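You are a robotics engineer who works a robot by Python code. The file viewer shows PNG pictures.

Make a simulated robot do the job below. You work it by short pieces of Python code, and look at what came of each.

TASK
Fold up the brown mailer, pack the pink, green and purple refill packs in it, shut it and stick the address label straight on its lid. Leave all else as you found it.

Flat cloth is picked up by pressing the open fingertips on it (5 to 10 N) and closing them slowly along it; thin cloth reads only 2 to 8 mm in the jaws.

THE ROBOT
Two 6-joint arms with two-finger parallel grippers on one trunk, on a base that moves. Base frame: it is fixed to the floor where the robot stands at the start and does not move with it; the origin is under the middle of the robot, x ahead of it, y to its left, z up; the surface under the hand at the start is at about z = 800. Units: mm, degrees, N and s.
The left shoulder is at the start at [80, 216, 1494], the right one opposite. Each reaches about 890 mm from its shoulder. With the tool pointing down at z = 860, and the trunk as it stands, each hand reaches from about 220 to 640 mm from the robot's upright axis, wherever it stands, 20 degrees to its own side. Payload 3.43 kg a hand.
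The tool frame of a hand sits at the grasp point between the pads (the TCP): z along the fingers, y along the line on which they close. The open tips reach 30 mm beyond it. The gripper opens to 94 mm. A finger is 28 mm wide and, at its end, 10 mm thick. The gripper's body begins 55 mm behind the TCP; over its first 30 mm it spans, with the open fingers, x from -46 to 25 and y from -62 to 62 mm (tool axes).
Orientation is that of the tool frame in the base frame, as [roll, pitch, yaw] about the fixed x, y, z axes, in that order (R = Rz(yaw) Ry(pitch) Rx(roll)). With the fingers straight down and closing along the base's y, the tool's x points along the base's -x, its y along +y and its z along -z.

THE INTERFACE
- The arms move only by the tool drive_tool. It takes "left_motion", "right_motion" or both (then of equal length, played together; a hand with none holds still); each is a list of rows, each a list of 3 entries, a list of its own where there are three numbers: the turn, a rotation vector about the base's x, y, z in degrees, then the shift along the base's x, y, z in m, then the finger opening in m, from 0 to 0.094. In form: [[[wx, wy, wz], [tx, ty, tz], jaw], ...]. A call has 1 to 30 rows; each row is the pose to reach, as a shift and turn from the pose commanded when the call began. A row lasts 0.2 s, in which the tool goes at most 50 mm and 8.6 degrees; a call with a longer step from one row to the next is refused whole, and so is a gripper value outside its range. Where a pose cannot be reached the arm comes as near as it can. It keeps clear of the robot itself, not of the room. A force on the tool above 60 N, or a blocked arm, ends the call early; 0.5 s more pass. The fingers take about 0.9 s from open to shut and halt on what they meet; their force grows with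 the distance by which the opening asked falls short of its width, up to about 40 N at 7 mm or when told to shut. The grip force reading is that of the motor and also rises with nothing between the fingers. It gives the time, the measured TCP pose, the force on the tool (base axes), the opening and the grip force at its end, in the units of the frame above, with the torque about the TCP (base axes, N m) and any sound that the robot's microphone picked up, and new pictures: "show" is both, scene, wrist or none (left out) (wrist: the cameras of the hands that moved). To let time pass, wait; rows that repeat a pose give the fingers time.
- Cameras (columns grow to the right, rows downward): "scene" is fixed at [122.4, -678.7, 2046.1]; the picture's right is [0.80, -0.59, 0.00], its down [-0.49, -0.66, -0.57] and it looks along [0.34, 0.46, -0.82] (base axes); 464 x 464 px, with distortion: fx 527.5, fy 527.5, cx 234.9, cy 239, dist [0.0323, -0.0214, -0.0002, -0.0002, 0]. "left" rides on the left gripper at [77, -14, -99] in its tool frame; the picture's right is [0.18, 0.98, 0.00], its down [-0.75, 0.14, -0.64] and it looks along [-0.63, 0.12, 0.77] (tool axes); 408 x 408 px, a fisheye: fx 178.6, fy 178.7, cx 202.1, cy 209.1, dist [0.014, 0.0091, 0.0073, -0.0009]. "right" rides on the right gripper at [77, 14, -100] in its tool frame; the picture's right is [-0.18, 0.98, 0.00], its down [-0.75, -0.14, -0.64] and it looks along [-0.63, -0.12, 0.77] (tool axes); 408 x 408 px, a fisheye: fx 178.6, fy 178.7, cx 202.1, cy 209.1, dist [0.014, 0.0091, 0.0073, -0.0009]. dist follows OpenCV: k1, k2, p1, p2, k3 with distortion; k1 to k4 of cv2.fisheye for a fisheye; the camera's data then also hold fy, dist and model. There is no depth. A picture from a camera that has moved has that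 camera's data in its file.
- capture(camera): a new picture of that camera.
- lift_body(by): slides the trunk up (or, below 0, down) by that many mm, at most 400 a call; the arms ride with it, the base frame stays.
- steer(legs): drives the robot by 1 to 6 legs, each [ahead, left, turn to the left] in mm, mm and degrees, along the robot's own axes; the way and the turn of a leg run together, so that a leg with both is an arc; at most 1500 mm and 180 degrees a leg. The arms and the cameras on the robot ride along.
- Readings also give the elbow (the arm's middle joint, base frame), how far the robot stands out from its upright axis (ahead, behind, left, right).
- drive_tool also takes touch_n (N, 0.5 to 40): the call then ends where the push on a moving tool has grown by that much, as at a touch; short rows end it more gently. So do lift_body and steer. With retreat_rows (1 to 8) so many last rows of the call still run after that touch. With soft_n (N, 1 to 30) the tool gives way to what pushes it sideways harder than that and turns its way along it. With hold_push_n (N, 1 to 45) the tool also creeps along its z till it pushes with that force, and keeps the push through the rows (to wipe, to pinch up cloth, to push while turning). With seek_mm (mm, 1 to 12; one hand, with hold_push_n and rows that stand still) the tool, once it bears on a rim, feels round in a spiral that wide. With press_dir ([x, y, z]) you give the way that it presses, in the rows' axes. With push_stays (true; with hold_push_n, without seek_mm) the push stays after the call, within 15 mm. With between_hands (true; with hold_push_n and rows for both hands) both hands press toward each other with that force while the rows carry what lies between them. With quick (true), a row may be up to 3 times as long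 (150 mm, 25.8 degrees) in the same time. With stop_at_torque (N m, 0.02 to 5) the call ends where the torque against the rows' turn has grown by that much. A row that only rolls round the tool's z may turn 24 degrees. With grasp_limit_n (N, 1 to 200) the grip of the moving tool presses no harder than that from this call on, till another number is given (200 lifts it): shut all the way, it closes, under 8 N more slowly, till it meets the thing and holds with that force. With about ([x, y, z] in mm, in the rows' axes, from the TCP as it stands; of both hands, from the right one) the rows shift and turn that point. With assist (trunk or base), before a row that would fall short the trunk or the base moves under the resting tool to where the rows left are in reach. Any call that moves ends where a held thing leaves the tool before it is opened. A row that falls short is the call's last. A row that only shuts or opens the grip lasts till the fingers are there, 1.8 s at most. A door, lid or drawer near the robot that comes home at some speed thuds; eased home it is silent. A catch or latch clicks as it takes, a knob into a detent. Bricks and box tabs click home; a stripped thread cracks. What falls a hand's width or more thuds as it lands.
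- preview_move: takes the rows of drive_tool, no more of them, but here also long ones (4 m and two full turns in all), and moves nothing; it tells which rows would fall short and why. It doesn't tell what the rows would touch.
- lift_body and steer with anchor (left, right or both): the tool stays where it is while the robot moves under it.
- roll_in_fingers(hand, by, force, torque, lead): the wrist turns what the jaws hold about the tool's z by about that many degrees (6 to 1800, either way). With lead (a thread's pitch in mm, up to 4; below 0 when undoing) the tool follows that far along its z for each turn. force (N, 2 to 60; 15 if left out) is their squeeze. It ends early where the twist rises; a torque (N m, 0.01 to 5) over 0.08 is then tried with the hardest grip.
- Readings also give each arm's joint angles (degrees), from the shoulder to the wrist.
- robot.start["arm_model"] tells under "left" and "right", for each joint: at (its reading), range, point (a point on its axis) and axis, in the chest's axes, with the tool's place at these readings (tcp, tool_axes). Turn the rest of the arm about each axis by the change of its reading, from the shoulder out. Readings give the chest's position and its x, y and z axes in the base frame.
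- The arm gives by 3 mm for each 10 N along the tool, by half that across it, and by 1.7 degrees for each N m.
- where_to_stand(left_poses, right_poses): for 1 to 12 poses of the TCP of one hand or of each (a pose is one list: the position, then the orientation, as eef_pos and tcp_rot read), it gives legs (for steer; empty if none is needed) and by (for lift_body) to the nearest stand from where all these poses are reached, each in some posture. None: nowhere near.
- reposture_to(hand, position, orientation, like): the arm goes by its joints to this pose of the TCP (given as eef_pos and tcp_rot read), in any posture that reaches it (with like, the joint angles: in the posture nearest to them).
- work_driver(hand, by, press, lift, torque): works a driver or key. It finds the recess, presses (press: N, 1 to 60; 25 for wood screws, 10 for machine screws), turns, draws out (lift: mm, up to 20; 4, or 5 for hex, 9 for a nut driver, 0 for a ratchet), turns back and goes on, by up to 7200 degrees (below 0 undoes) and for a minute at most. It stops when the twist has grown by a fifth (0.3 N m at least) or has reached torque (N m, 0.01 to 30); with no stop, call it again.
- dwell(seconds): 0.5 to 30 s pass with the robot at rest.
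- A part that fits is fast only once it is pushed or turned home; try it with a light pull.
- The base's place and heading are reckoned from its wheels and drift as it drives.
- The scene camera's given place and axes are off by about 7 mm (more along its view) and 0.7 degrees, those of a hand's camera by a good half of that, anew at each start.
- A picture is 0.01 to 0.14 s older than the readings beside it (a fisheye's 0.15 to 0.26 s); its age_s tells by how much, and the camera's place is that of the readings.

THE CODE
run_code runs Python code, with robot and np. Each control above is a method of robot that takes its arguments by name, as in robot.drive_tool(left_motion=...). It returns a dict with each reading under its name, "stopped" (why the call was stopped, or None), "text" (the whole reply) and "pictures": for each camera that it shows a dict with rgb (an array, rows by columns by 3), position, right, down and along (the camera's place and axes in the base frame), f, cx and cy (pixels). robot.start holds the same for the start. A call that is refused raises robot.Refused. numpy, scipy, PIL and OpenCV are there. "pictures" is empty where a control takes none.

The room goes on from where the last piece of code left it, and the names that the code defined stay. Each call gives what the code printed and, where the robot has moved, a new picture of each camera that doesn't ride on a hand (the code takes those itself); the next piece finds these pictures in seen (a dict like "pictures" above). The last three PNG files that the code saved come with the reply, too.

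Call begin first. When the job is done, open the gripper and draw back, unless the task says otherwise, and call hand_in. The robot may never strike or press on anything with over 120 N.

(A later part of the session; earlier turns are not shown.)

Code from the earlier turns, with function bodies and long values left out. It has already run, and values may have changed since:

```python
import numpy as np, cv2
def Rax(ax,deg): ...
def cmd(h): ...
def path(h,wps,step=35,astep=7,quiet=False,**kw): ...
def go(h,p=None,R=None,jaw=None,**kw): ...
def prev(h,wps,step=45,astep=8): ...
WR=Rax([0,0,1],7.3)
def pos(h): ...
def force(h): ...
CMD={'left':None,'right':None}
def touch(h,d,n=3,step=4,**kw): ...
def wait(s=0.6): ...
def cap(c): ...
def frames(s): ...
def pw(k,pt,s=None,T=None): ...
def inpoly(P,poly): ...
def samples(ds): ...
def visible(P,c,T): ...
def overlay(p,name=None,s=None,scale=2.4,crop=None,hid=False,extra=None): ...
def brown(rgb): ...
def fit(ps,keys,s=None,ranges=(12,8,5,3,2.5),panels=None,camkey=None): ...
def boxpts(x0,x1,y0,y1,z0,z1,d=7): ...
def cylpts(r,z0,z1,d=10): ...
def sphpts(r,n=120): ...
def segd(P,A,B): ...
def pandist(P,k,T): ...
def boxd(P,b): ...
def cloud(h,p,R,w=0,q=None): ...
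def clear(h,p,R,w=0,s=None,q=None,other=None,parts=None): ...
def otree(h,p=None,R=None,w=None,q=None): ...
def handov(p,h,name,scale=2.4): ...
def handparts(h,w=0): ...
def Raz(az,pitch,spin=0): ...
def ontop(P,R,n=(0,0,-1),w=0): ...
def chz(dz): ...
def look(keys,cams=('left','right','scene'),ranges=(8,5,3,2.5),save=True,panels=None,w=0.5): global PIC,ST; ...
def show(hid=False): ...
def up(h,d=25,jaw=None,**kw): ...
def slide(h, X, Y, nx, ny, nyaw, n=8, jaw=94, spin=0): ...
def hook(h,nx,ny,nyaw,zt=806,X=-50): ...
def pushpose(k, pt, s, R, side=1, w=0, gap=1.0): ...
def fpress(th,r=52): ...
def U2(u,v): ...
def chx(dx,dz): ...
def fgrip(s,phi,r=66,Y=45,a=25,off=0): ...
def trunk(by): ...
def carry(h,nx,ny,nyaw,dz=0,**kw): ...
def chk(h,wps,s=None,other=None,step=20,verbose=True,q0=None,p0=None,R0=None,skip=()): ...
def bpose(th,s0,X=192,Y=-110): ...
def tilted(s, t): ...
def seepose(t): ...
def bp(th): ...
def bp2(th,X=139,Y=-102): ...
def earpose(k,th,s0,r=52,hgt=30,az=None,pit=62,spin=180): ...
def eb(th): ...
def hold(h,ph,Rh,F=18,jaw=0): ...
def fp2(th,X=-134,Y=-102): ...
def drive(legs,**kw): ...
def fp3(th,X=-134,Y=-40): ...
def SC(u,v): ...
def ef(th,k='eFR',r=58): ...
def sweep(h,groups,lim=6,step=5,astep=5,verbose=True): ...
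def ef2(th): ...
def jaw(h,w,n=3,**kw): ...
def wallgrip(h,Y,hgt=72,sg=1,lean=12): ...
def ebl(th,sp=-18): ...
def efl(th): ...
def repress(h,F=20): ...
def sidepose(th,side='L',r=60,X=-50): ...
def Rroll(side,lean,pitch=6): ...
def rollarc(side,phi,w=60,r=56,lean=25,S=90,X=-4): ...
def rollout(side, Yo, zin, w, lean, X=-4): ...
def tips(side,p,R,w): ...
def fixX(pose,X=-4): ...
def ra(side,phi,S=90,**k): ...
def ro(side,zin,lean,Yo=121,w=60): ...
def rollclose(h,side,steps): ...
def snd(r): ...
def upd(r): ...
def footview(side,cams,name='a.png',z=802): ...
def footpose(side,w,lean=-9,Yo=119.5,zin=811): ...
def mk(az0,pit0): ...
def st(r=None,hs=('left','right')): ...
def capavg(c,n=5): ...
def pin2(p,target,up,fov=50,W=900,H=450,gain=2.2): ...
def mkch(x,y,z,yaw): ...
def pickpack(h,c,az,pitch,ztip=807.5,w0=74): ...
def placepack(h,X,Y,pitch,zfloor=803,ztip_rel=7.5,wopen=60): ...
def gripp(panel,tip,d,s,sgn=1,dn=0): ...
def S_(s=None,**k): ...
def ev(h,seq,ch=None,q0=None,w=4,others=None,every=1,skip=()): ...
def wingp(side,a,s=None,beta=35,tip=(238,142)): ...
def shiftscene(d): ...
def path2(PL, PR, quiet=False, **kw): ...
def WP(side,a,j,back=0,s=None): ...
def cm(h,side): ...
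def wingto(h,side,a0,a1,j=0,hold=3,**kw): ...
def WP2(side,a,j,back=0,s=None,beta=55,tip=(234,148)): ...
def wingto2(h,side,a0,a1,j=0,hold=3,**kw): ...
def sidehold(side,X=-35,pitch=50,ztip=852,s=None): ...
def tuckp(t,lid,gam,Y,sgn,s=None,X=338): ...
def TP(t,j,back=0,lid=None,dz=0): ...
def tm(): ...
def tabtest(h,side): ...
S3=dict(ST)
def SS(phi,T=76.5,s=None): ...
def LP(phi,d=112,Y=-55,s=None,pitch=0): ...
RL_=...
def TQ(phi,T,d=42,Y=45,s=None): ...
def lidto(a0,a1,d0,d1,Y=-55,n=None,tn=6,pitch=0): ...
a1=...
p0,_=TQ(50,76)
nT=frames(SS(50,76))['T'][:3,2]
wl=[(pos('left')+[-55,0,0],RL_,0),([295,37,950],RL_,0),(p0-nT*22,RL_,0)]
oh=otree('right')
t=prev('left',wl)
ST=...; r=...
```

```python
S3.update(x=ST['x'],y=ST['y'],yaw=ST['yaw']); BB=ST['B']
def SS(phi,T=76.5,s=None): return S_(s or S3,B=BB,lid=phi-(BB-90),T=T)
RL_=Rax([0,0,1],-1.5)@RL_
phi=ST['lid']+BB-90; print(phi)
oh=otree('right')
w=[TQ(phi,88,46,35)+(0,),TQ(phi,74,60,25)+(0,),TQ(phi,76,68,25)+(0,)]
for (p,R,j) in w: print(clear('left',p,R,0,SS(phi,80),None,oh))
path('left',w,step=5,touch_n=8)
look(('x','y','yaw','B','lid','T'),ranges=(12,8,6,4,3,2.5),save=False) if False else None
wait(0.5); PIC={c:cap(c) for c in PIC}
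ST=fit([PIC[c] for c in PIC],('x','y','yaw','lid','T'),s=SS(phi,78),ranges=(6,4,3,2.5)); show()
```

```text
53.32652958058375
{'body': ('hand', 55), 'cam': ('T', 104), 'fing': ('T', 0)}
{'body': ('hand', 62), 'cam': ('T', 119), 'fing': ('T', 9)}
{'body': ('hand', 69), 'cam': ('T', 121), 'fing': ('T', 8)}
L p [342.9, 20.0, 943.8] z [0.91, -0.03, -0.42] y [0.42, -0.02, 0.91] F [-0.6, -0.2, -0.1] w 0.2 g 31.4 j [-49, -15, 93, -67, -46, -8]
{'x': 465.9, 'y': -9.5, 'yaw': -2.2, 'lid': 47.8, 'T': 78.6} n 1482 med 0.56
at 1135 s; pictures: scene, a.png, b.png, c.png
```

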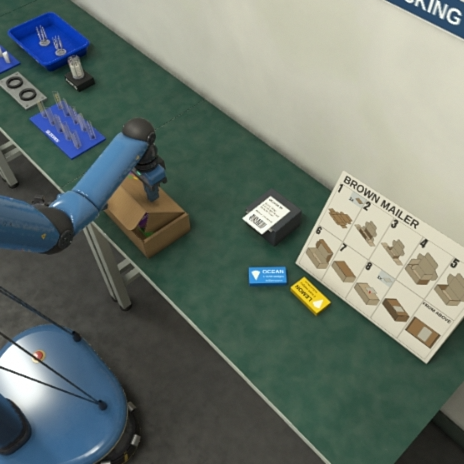

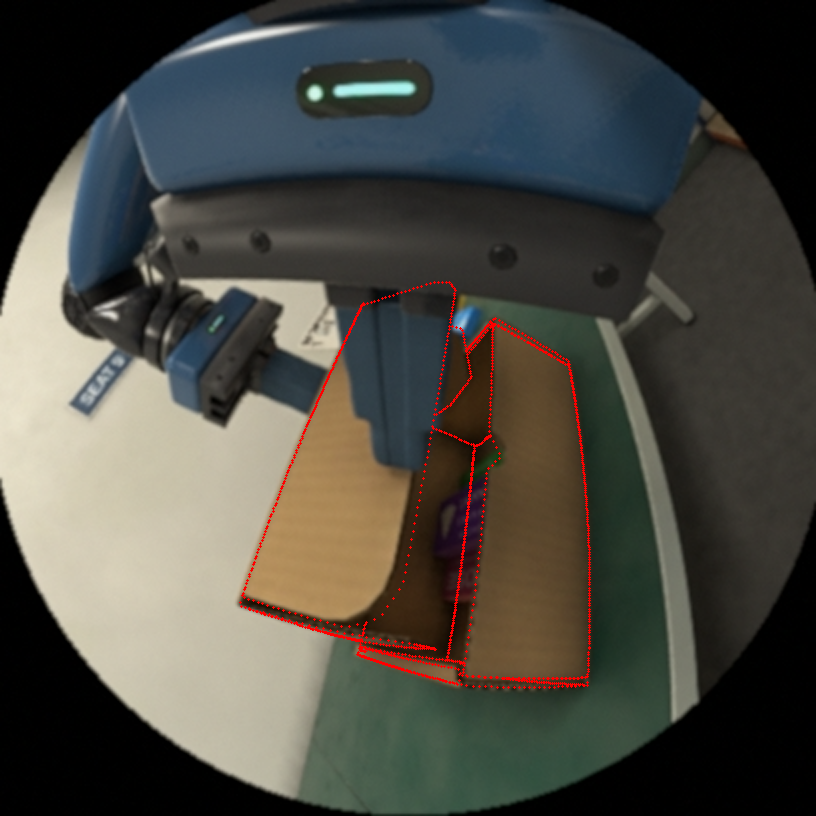

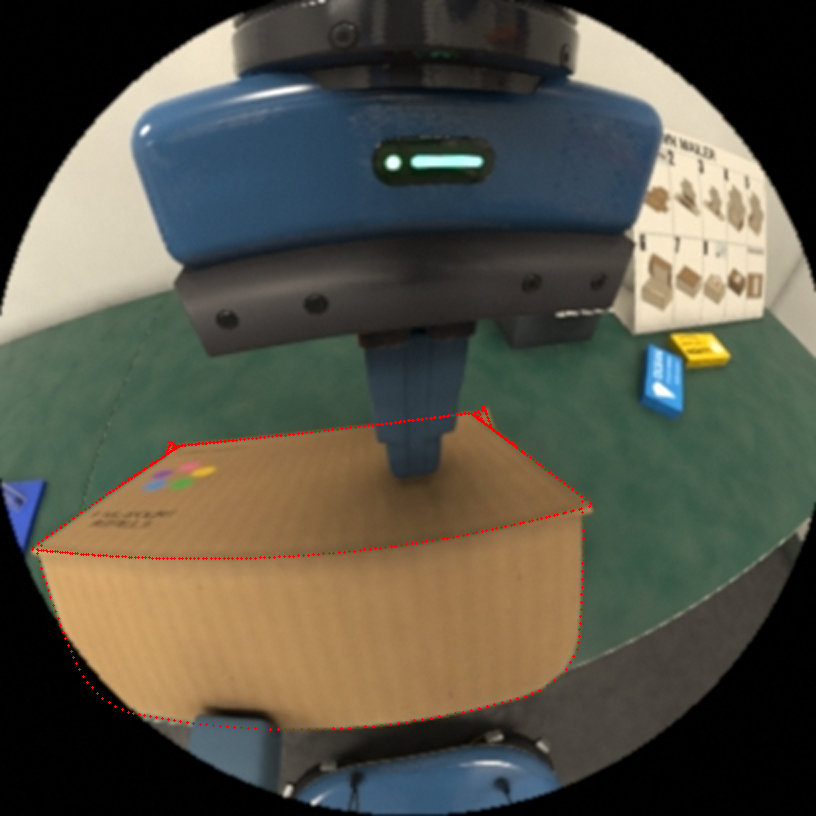

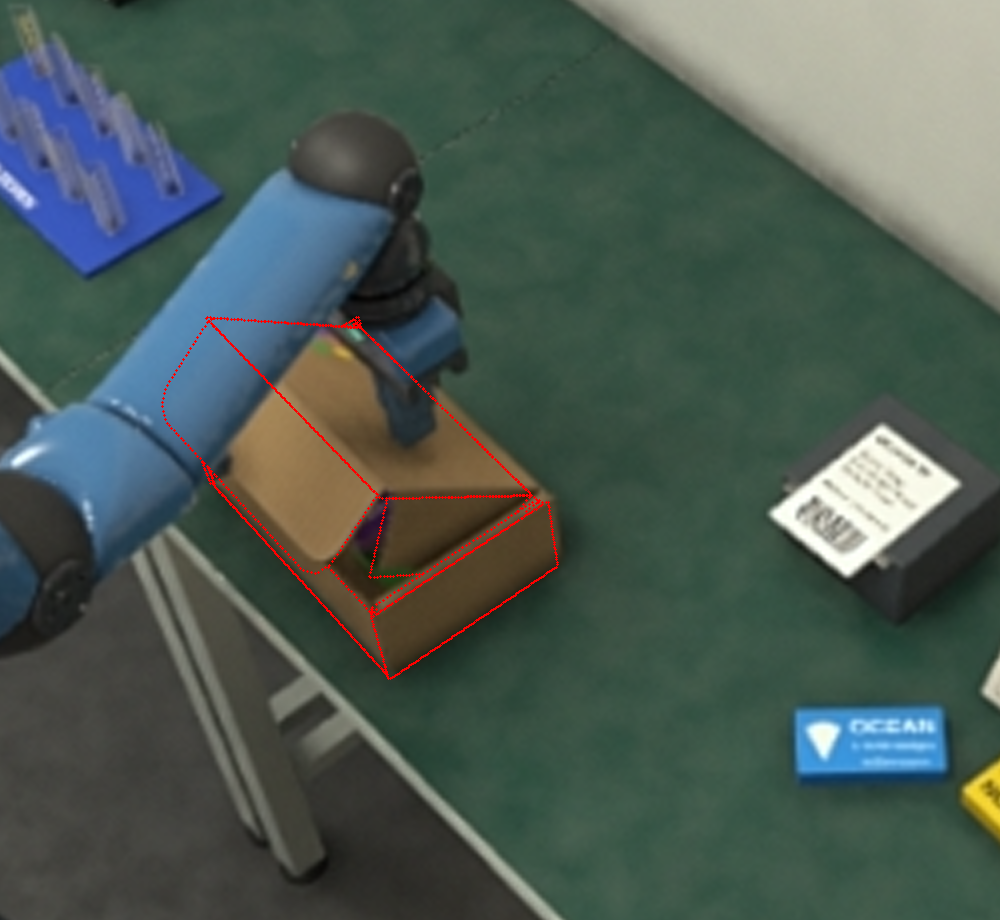

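```python
phi=50.7
A=np.linspace(74,112,14); D=np.linspace(64,53,14); w=[TQ(phi,a,d,25)+(0,) for a,d in zip(A,D)]
for part in (w[:7],w[7:]):
    r=path('left',part+[part[-1]]*3,step=5,quiet=True,touch_n=9); print(np.round(force('left'),1),np.round(force('right'),1),r['stopped'])
    if r['stopped']: break
ST=SS(phi,110)
look(('x','y','yaw','B','lid','T'),ranges=(6,4,3,2.5)); st()
def tipinfo(s):
    T=frames(s); B=T['base']; f=lambda P:np.round(B[:3,:3].T@(P-B[:3,3])+[0,0,s['z']],1)[[0,2]].tolist()
    print('crease',f(pw('lid',(295.5,0),s)),'tip',f(pw('T',(368,0),s)),'rim',f(pw('F',(-150.5,0),s)))
tipinfo(ST)
```

```text
[-0.9 -0.2 -0.8] [1.2 0.6 1.4] None
[-2.9  0.1  1.3] [ 0.5  1.  -0.3] None
{'x': 471.0, 'y': -9.6, 'yaw': -2.6, 'B': 92.3, 'lid': 52.7, 'T': 101.6} n 1428 med 0.66
L p [374.6, 20.0, 925.0] z [0.91, -0.03, -0.42] y [0.42, -0.02, 0.91] F [-2.0, 0.8, 1.6] w 0.2 g 31.9 j [-44, -10, 85, -69, -41, -6]
R p [473.7, -63.5, 972.7] z [0.0, -0.01, -1.0] y [0.01, 1.0, -0.01] F [0.1, 0.2, -0.4] w 0.2 g 31.6 j [-18, 24, 72, 0, -96, 18]
crease [-47.5, 961.2] tip [-76.4, 894.7] rim [-72.8, 877.5]
at 1141 s; pictures: scene, a.png, b.png, c.png
```

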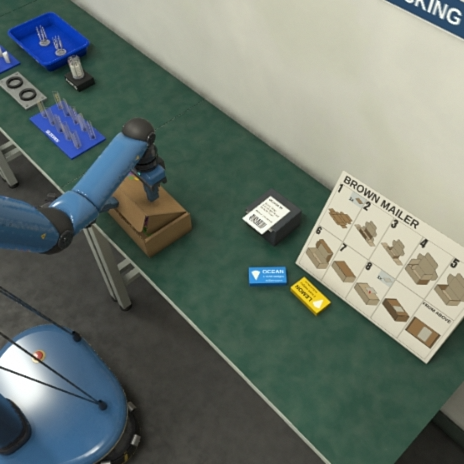

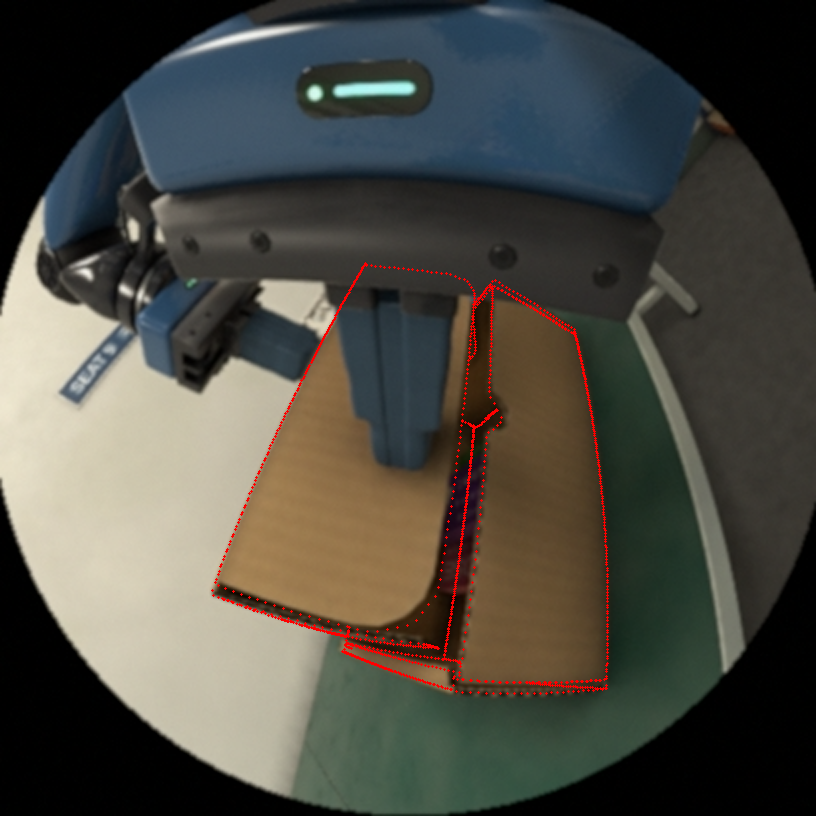

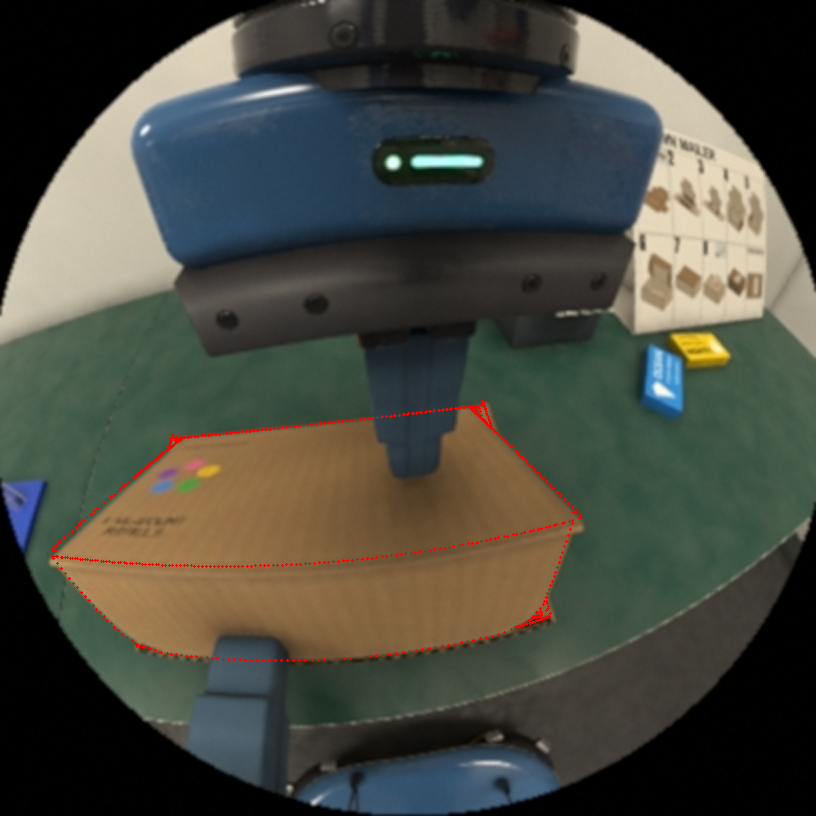

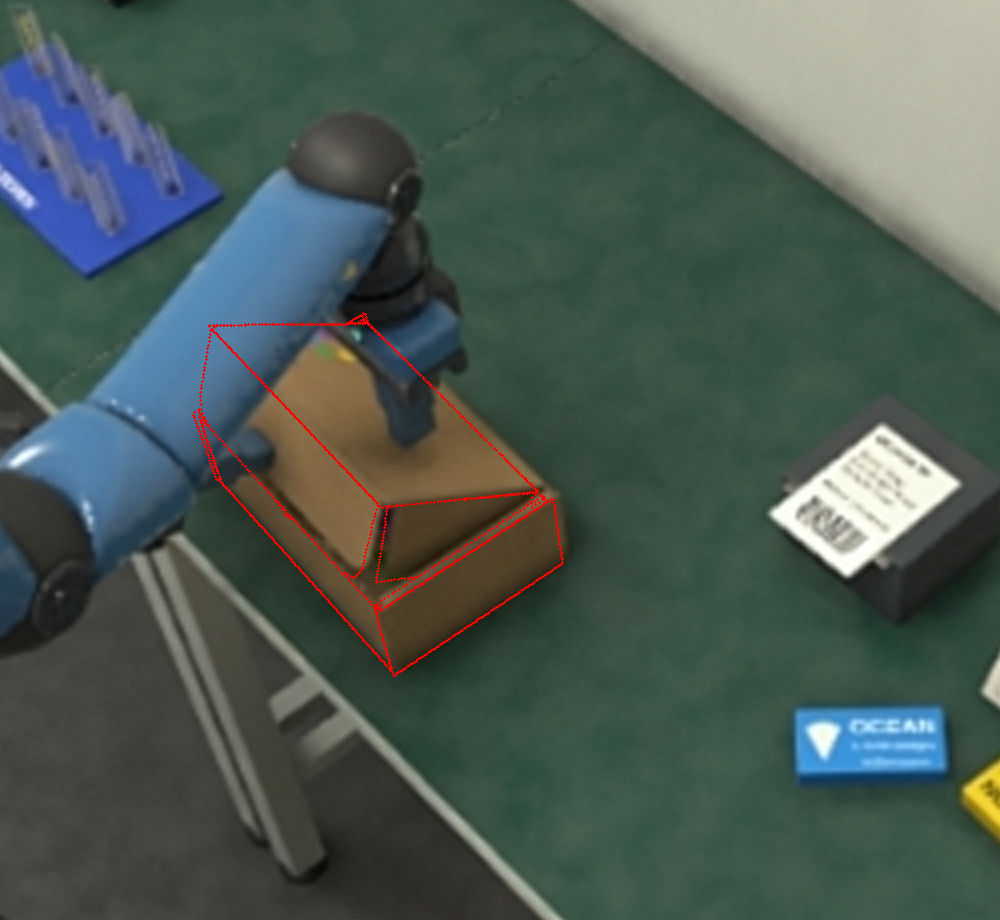

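```python
S3.update(x=ST['x'],y=ST['y'],yaw=ST['yaw']); BB=ST['B']; phi=ST['lid']+BB-90
p,R=LP(phi-2,80,-50)
path('right',[(pos('right')+[2,0,2],R,0),(p,R,0)],step=5,touch_n=5)
p,R=LP(phi+2,80,-50); go('right',p,R,0,step=1.5,touch_n=6)
pl0,Rl0=cmd('left'); ex=frames(S3)['base'][:3,0]
n=8
PL=[(pl0+ex*8*t+[0,0,-1*t],Rl0,0) for t in np.linspace(0,1,n+1)[1:]]; PR=[LP(phi+2+3*t,80,-50)+(0,) for t in np.linspace(0,1,n+1)[1:]]
r=path2(PL+[PL[-1]]*3,PR+[PR[-1]]*3,touch_n=12)
ST=SS(phi+3,109)
look(('x','y','yaw','B','lid','T'),ranges=(5,4,3,2.5)); tipinfo(ST)
```

```text
R p [490.5, -60.9, 958.9] z [0.0, -0.01, -1.0] y [0.05, 1.0, -0.01] F [-0.2, -0.2, -0.6] w 0.2 g 31.5 j [-18, 28, 64, 0, -92, 20]
R p [487.4, -59.4, 955.2] z [0.0, -0.01, -1.0] y [0.05, 1.0, -0.01] F [1.2, 0.5, 0.8] w 0.2 g 31.2 j [-18, 27, 65, 0, -92, 21]
L p [381.5, 21.8, 923.8] z [0.9, -0.03, -0.43] y [0.43, -0.02, 0.9] F [-3.7, -0.0, -1.8] w 0.2 g 31.1 j [-43, -10, 84, -68, -40, -7]
R p [487.2, -58.5, 955.4] z [0.01, -0.0, -1.0] y [0.05, 1.0, -0.0] F [2.5, 2.0, 7.0] w 0.2 g 30.7 j [-18, 27, 65, 0, -91, 21]
{'x': 473.9, 'y': -10.1, 'yaw': -3.6, 'B': 93.2, 'lid': 53.3, 'T': 107.9} n 1504 med 0.62
crease [-50.9, 957.9] tip [-70.4, 888.0] rim [-72.8, 877.5]
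at 1146 s; pictures: scene, a.png, b.png, c.png
```

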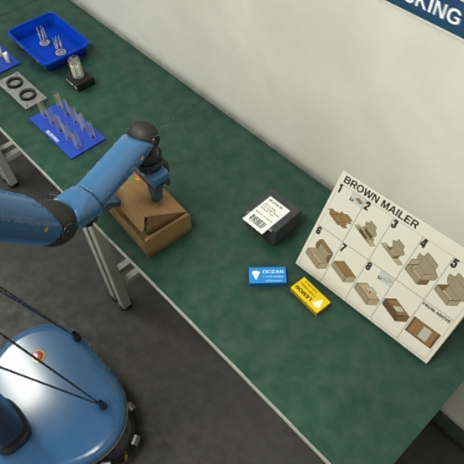

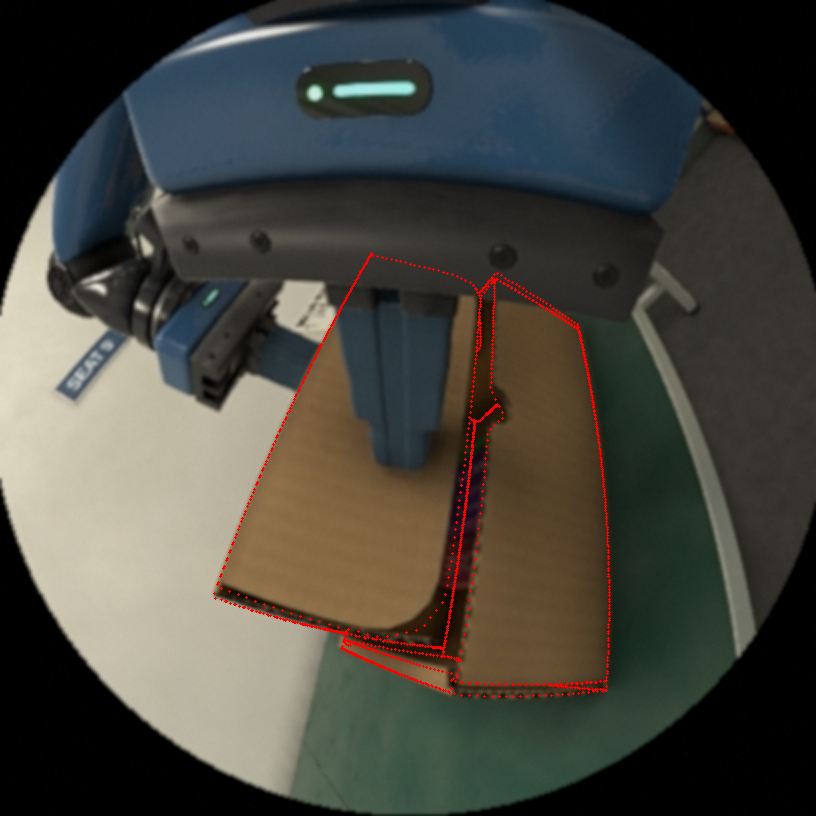

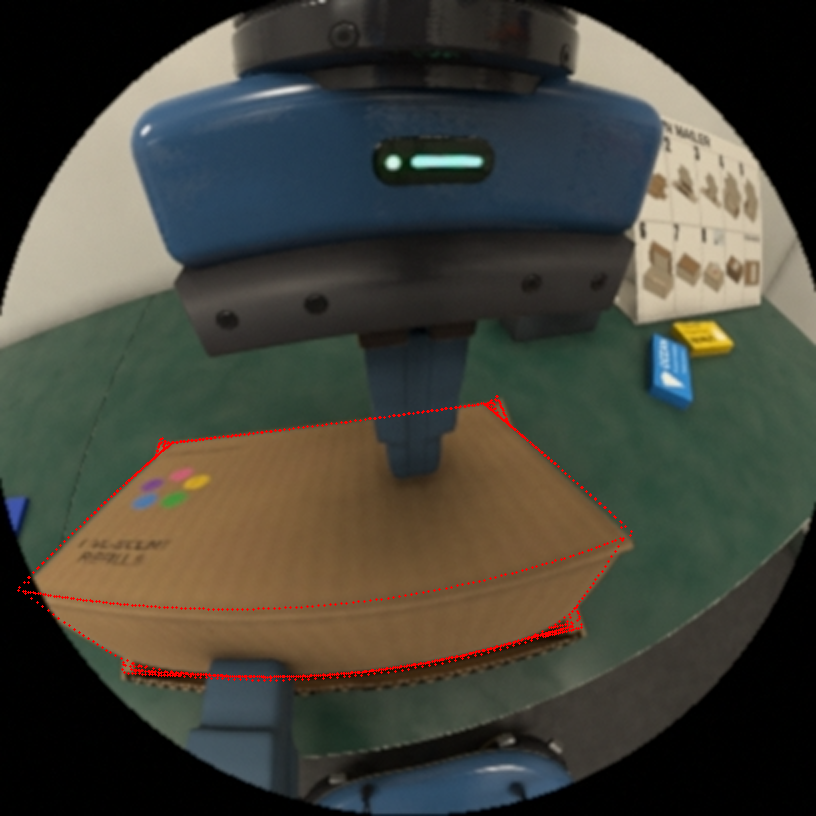

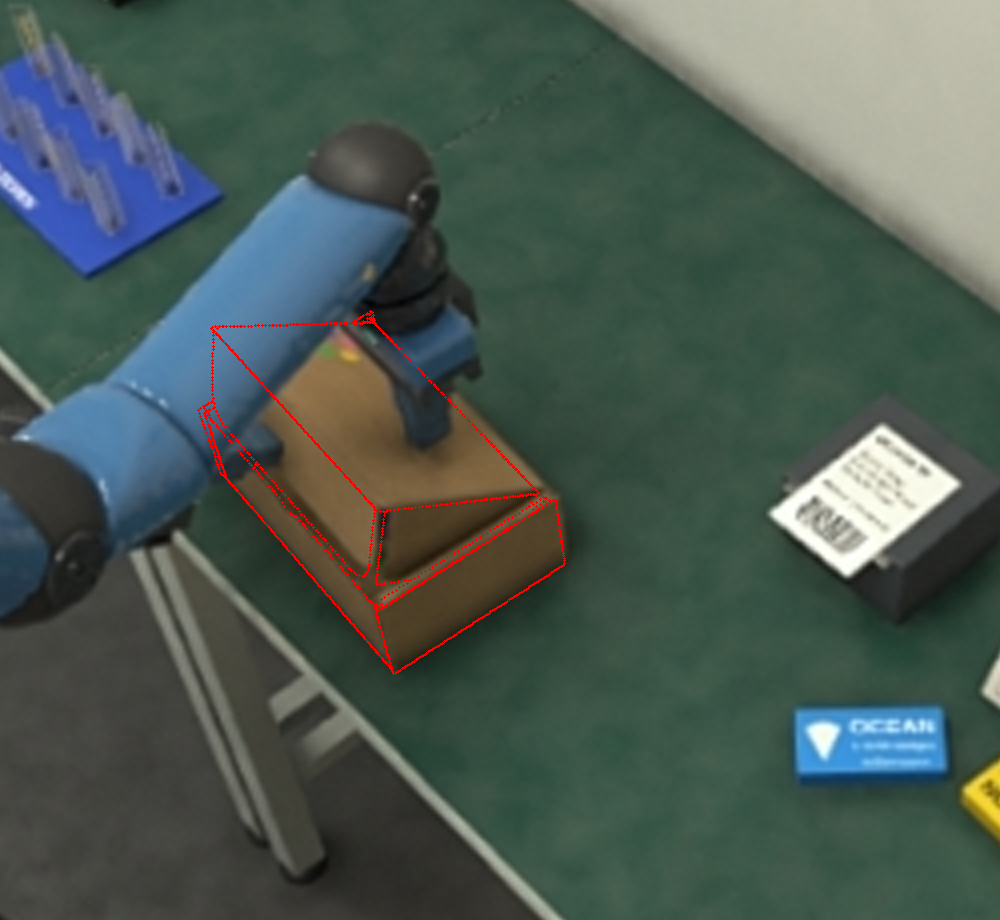

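```python
pl0,Rl0=cmd('left'); n=12; ph0=phi+5
PL=[(pl0+ex*(-0.5)*t+[0,0,-12*t],Rl0,0) for t in np.linspace(0,1,n+1)[1:]]; PR=[LP(ph0+9*t,80,-50)+(0,) for t in np.linspace(0,1,n+1)[1:]]
r=path2(PL+[PL[-1]]*3,PR+[PR[-1]]*3,touch_n=9)
ST['lid']+=9; ST['F']=88
look(('x','y','yaw','B','F','lid','T'),ranges=(5,4,3,2.5)); tipinfo(ST)
```

```text
L p [380.4, 19.8, 910.3] z [0.9, -0.03, -0.43] y [0.43, -0.02, 0.9] F [-4.7, -0.6, -3.6] w 0.2 g 30.7 j [-43, -9, 81, -71, -39, -4]
R p [480.8, -58.6, 943.8] z [0.01, -0.0, -1.0] y [0.05, 1.0, -0.0] F [4.0, 1.0, 9.1] w 0.2 g 31.2 j [-18, 26, 64, 0, -90, 21]
{'x': 471.1, 'y': -9.4, 'yaw': -4.2, 'B': 92.8, 'F': 90.2, 'lid': 62.2, 'T': 114.5} n 1534 med 0.71
crease [-60.8, 939.2] tip [-61.5, 866.7] rim [-73.2, 877.5]
at 1150 s; pictures: scene, a.png, b.png, c.png
```

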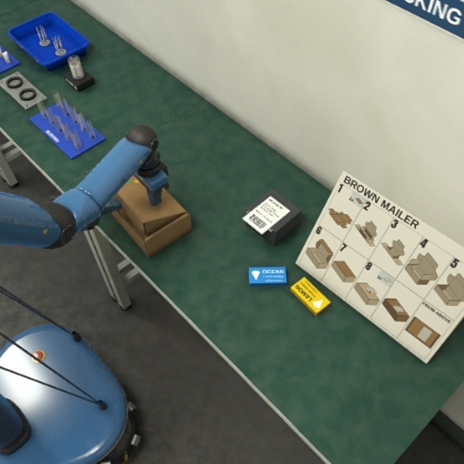

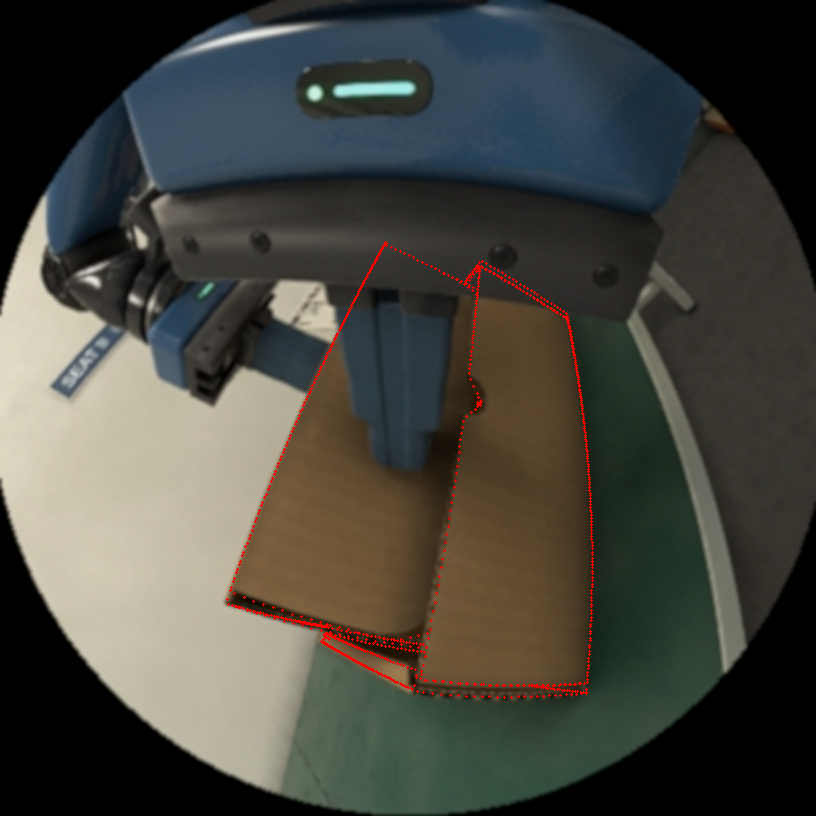

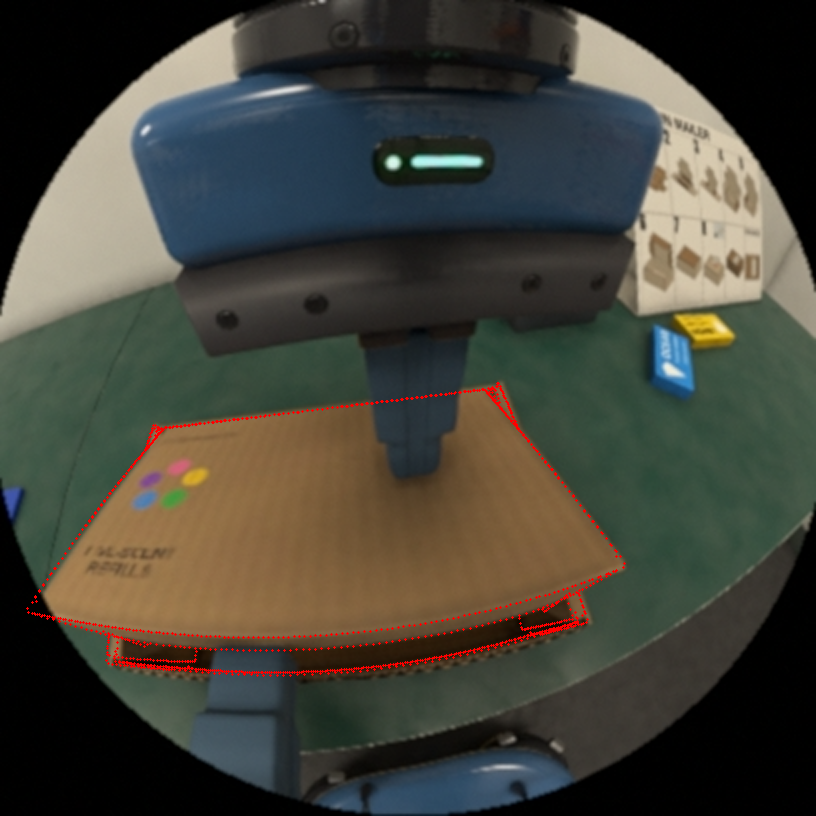

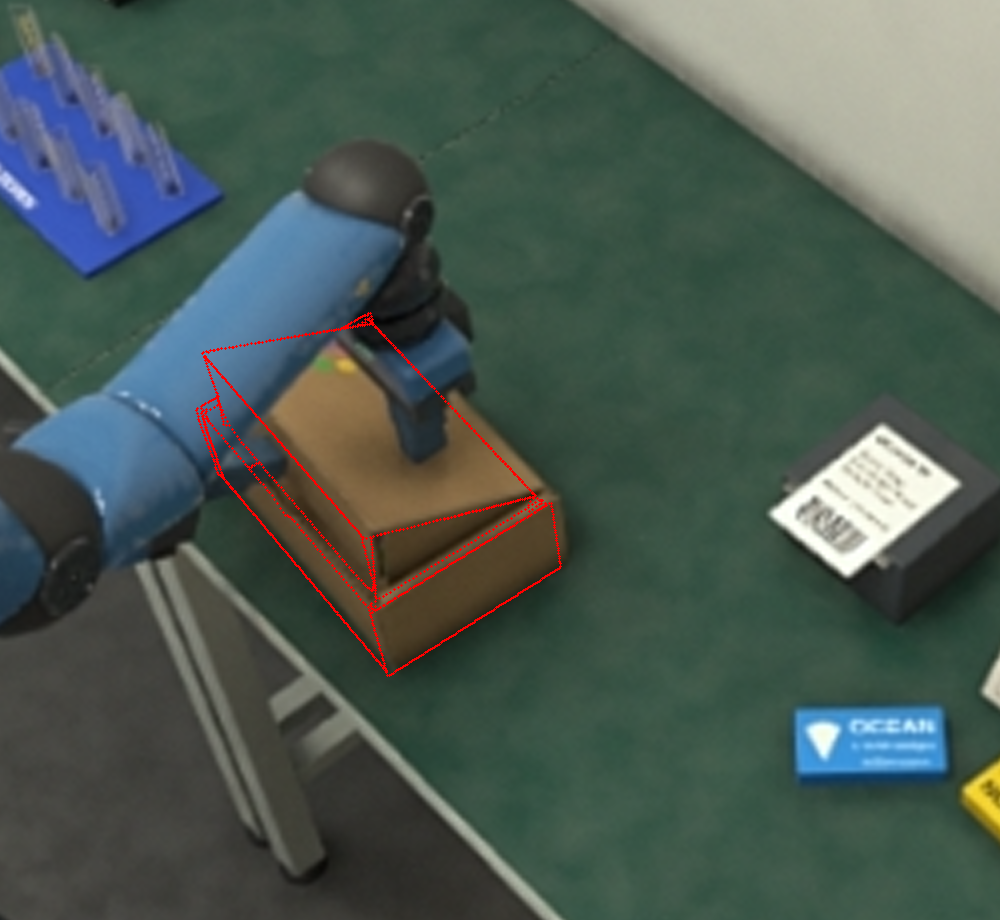

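```python
S3.update(x=ST['x'],y=ST['y'],yaw=ST['yaw'])
pl0,Rl0=cmd('left')
path('left',[(pl0-ex*14+[0,0,-2],Rl0,0),(pl0-ex*45,Rl0,0)],step=3,touch_n=12)
ST['T']=106
look(('x','y','yaw','lid','T'),ranges=(5,4,3,2.5),save=False); tipinfo(ST)
S3.update(x=ST['x'],y=ST['y'],yaw=ST['yaw'])
r=lidto(ph0+9,76,80,85,Y=-50,tn=8)
if not r['stopped']: r=lidto(76,84,85,90,Y=-50,tn=8)
ST=SS(83,96)
look(('x','y','yaw','B','lid'),ranges=(5,4,3,2.5)); tipinfo(ST); st()
```

```text
L p [338.6, 21.5, 914.2] z [0.91, -0.03, -0.42] y [0.42, -0.02, 0.91] F [0.3, -0.3, 0.0] w 0.2 g 31.2 j [-50, -13, 86, -72, -45, 0]
{'x': 471.5, 'y': -9.8, 'yaw': -4.2, 'lid': 65.3, 'T': 104.2} n 1286 med 0.49
crease [-63.9, 932.1] tip [-73.6, 860.2] rim [-73.2, 877.5]
lid 76 FR [ 0.3 -0.3  1. ] FL [ 0.2 -0.2 -1.2] None
lid 84 FR [ 1.1 -0.4  1.4] FL [ 0.1 -0.5  0.2] None
{'x': 470.7, 'y': -9.8, 'yaw': -4.7, 'B': 93.5, 'lid': 79.7} n 1461 med 0.55
crease [-74.2, 895.5] tip [-75.2, 823.0] rim [-72.8, 877.5]
L p [338.6, 21.5, 914.0] z [0.91, -0.03, -0.42] y [0.42, -0.02, 0.91] F [0.4, 0.1, 0.0] w 0.2 g 31.4 j [-50, -13, 86, -72, -45, 0]
R p [459.1, -59.0, 922.3] z [0.0, -0.01, -1.0] y [0.07, 1.0, -0.01] F [0.2, 0.3, 1.3] w 0.2 g 31.5 j [-19, 23, 66, 0, -88, 23]
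at 1158 s; pictures: scene, a.png, b.png, c.png
```

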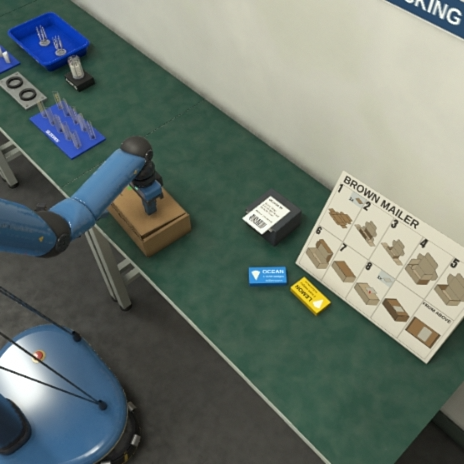

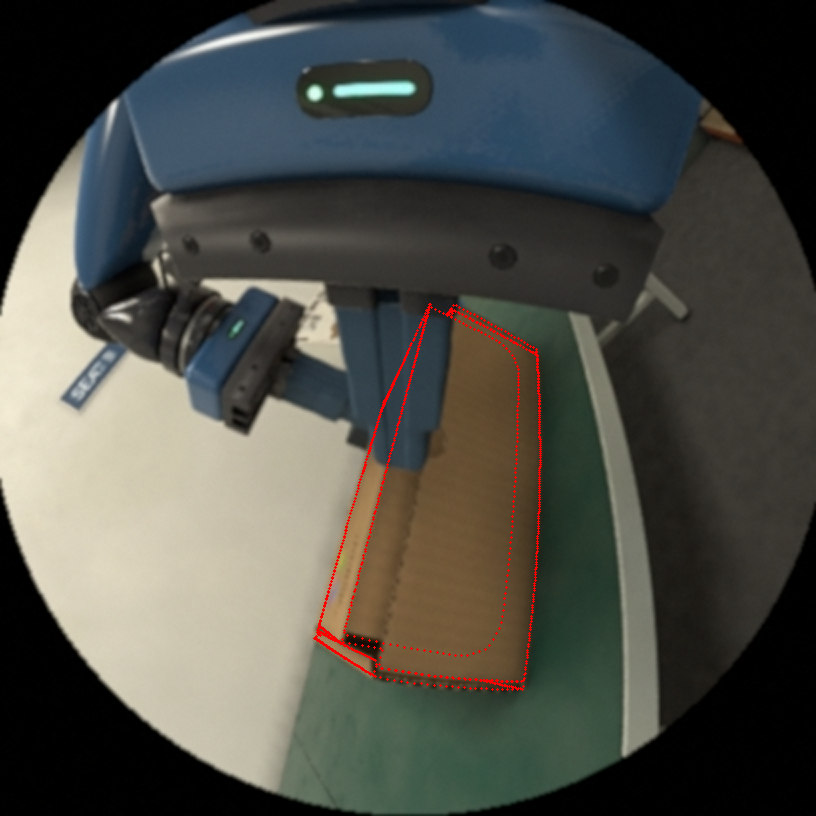

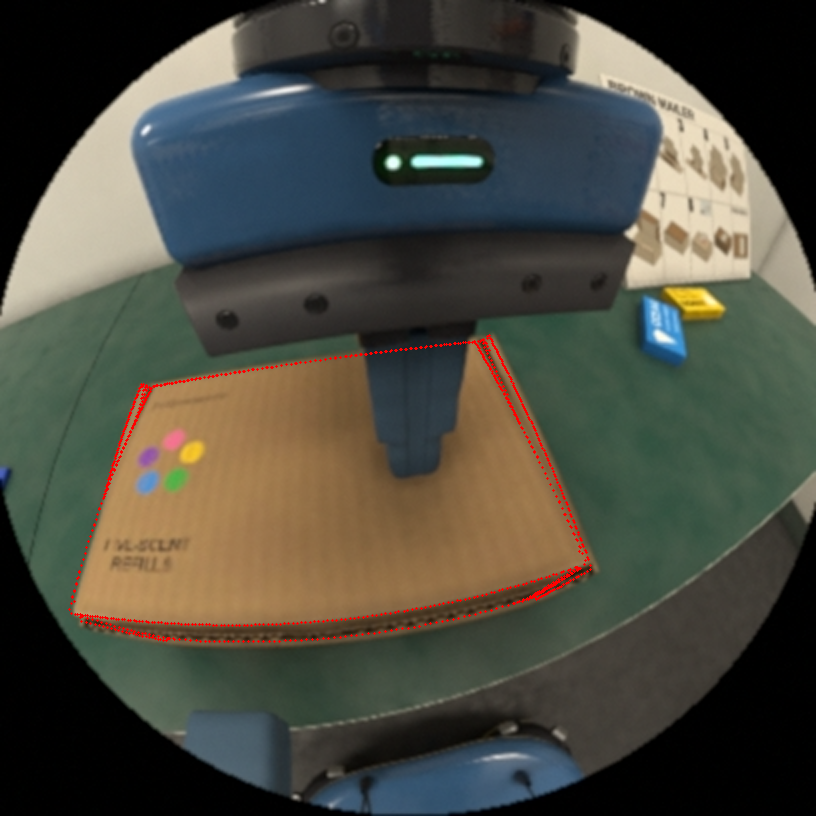

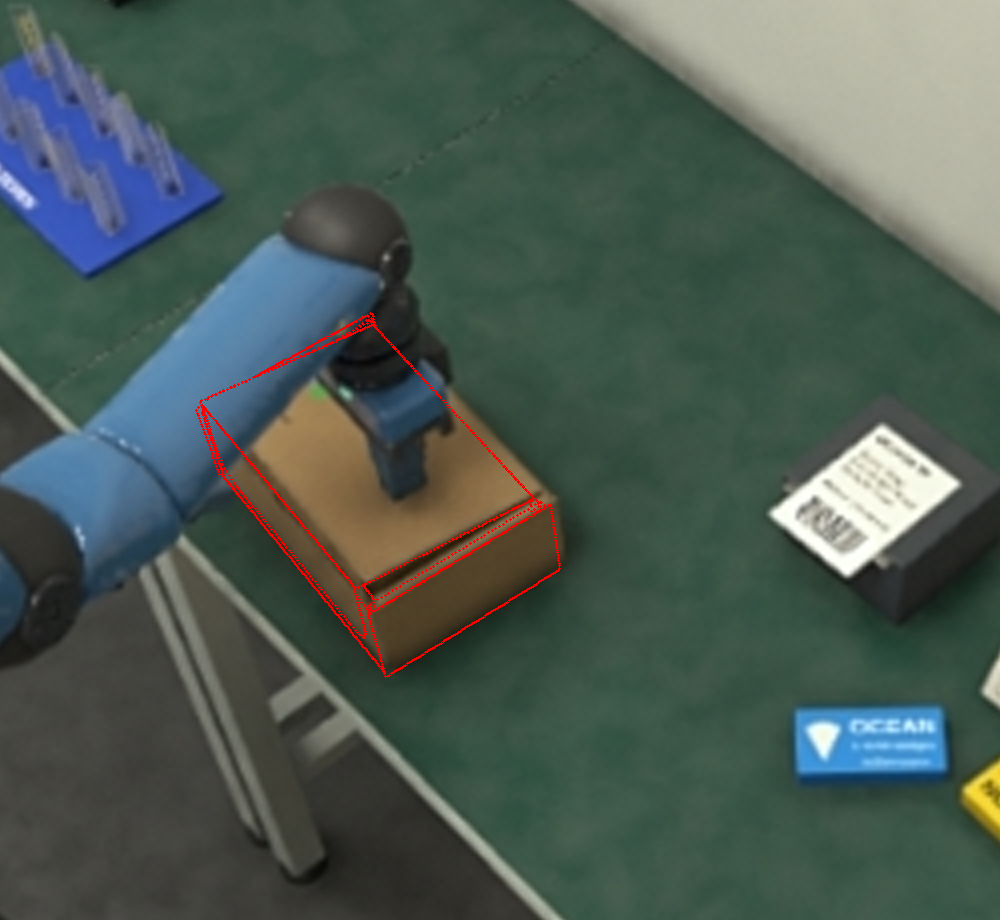

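```python
S3.update(x=ST['x'],y=ST['y'],yaw=ST['yaw'])
for i in range(8):
    r=touch('right',[-0.2,0,-2.5],9,step=1.25,quiet=True); r2=wait(0.5); F=WR.T@r2['right_mean force']; print(round(pos('right')[2]-30,1),np.round(F,1),r['stopped'])
    if r['stopped'] or F[2]>9: break
up('right',40); wait(1.0)
ST=SS(89,91)
look(('x','y','yaw','B','lid'),ranges=(5,4,3,2.5)); tipinfo(ST)
```

```text
888.7 [-1.1 -0.3  1.1] None
886.2 [-0.3 -0.   1.6] None
883.9 [-0.1 -0.   1.6] None
881.0 [-0.3  0.1  1.4] None
878.7 [-0.6  0.1  1.5] None
878.4 [0.1 0.7 5.1] None
878.2 [ 0.2 -1.6 10.7] None
R p [458.1, -58.6, 944.9] z [0.0, -0.0, -1.0] y [0.07, 1.0, -0.0] F [0.6, 0.0, 0.1] w 0.2 g 31.4 j [-19, 22, 71, 0, -93, 23]
{'x': 469.6, 'y': -9.9, 'yaw': -4.8, 'B': 92.0, 'lid': 88.1} n 1747 med 0.54
crease [-73.2, 878.2] tip [-71.8, 805.7] rim [-72.8, 877.5]
at 1170 s; pictures: scene, a.png, b.png, c.png
```

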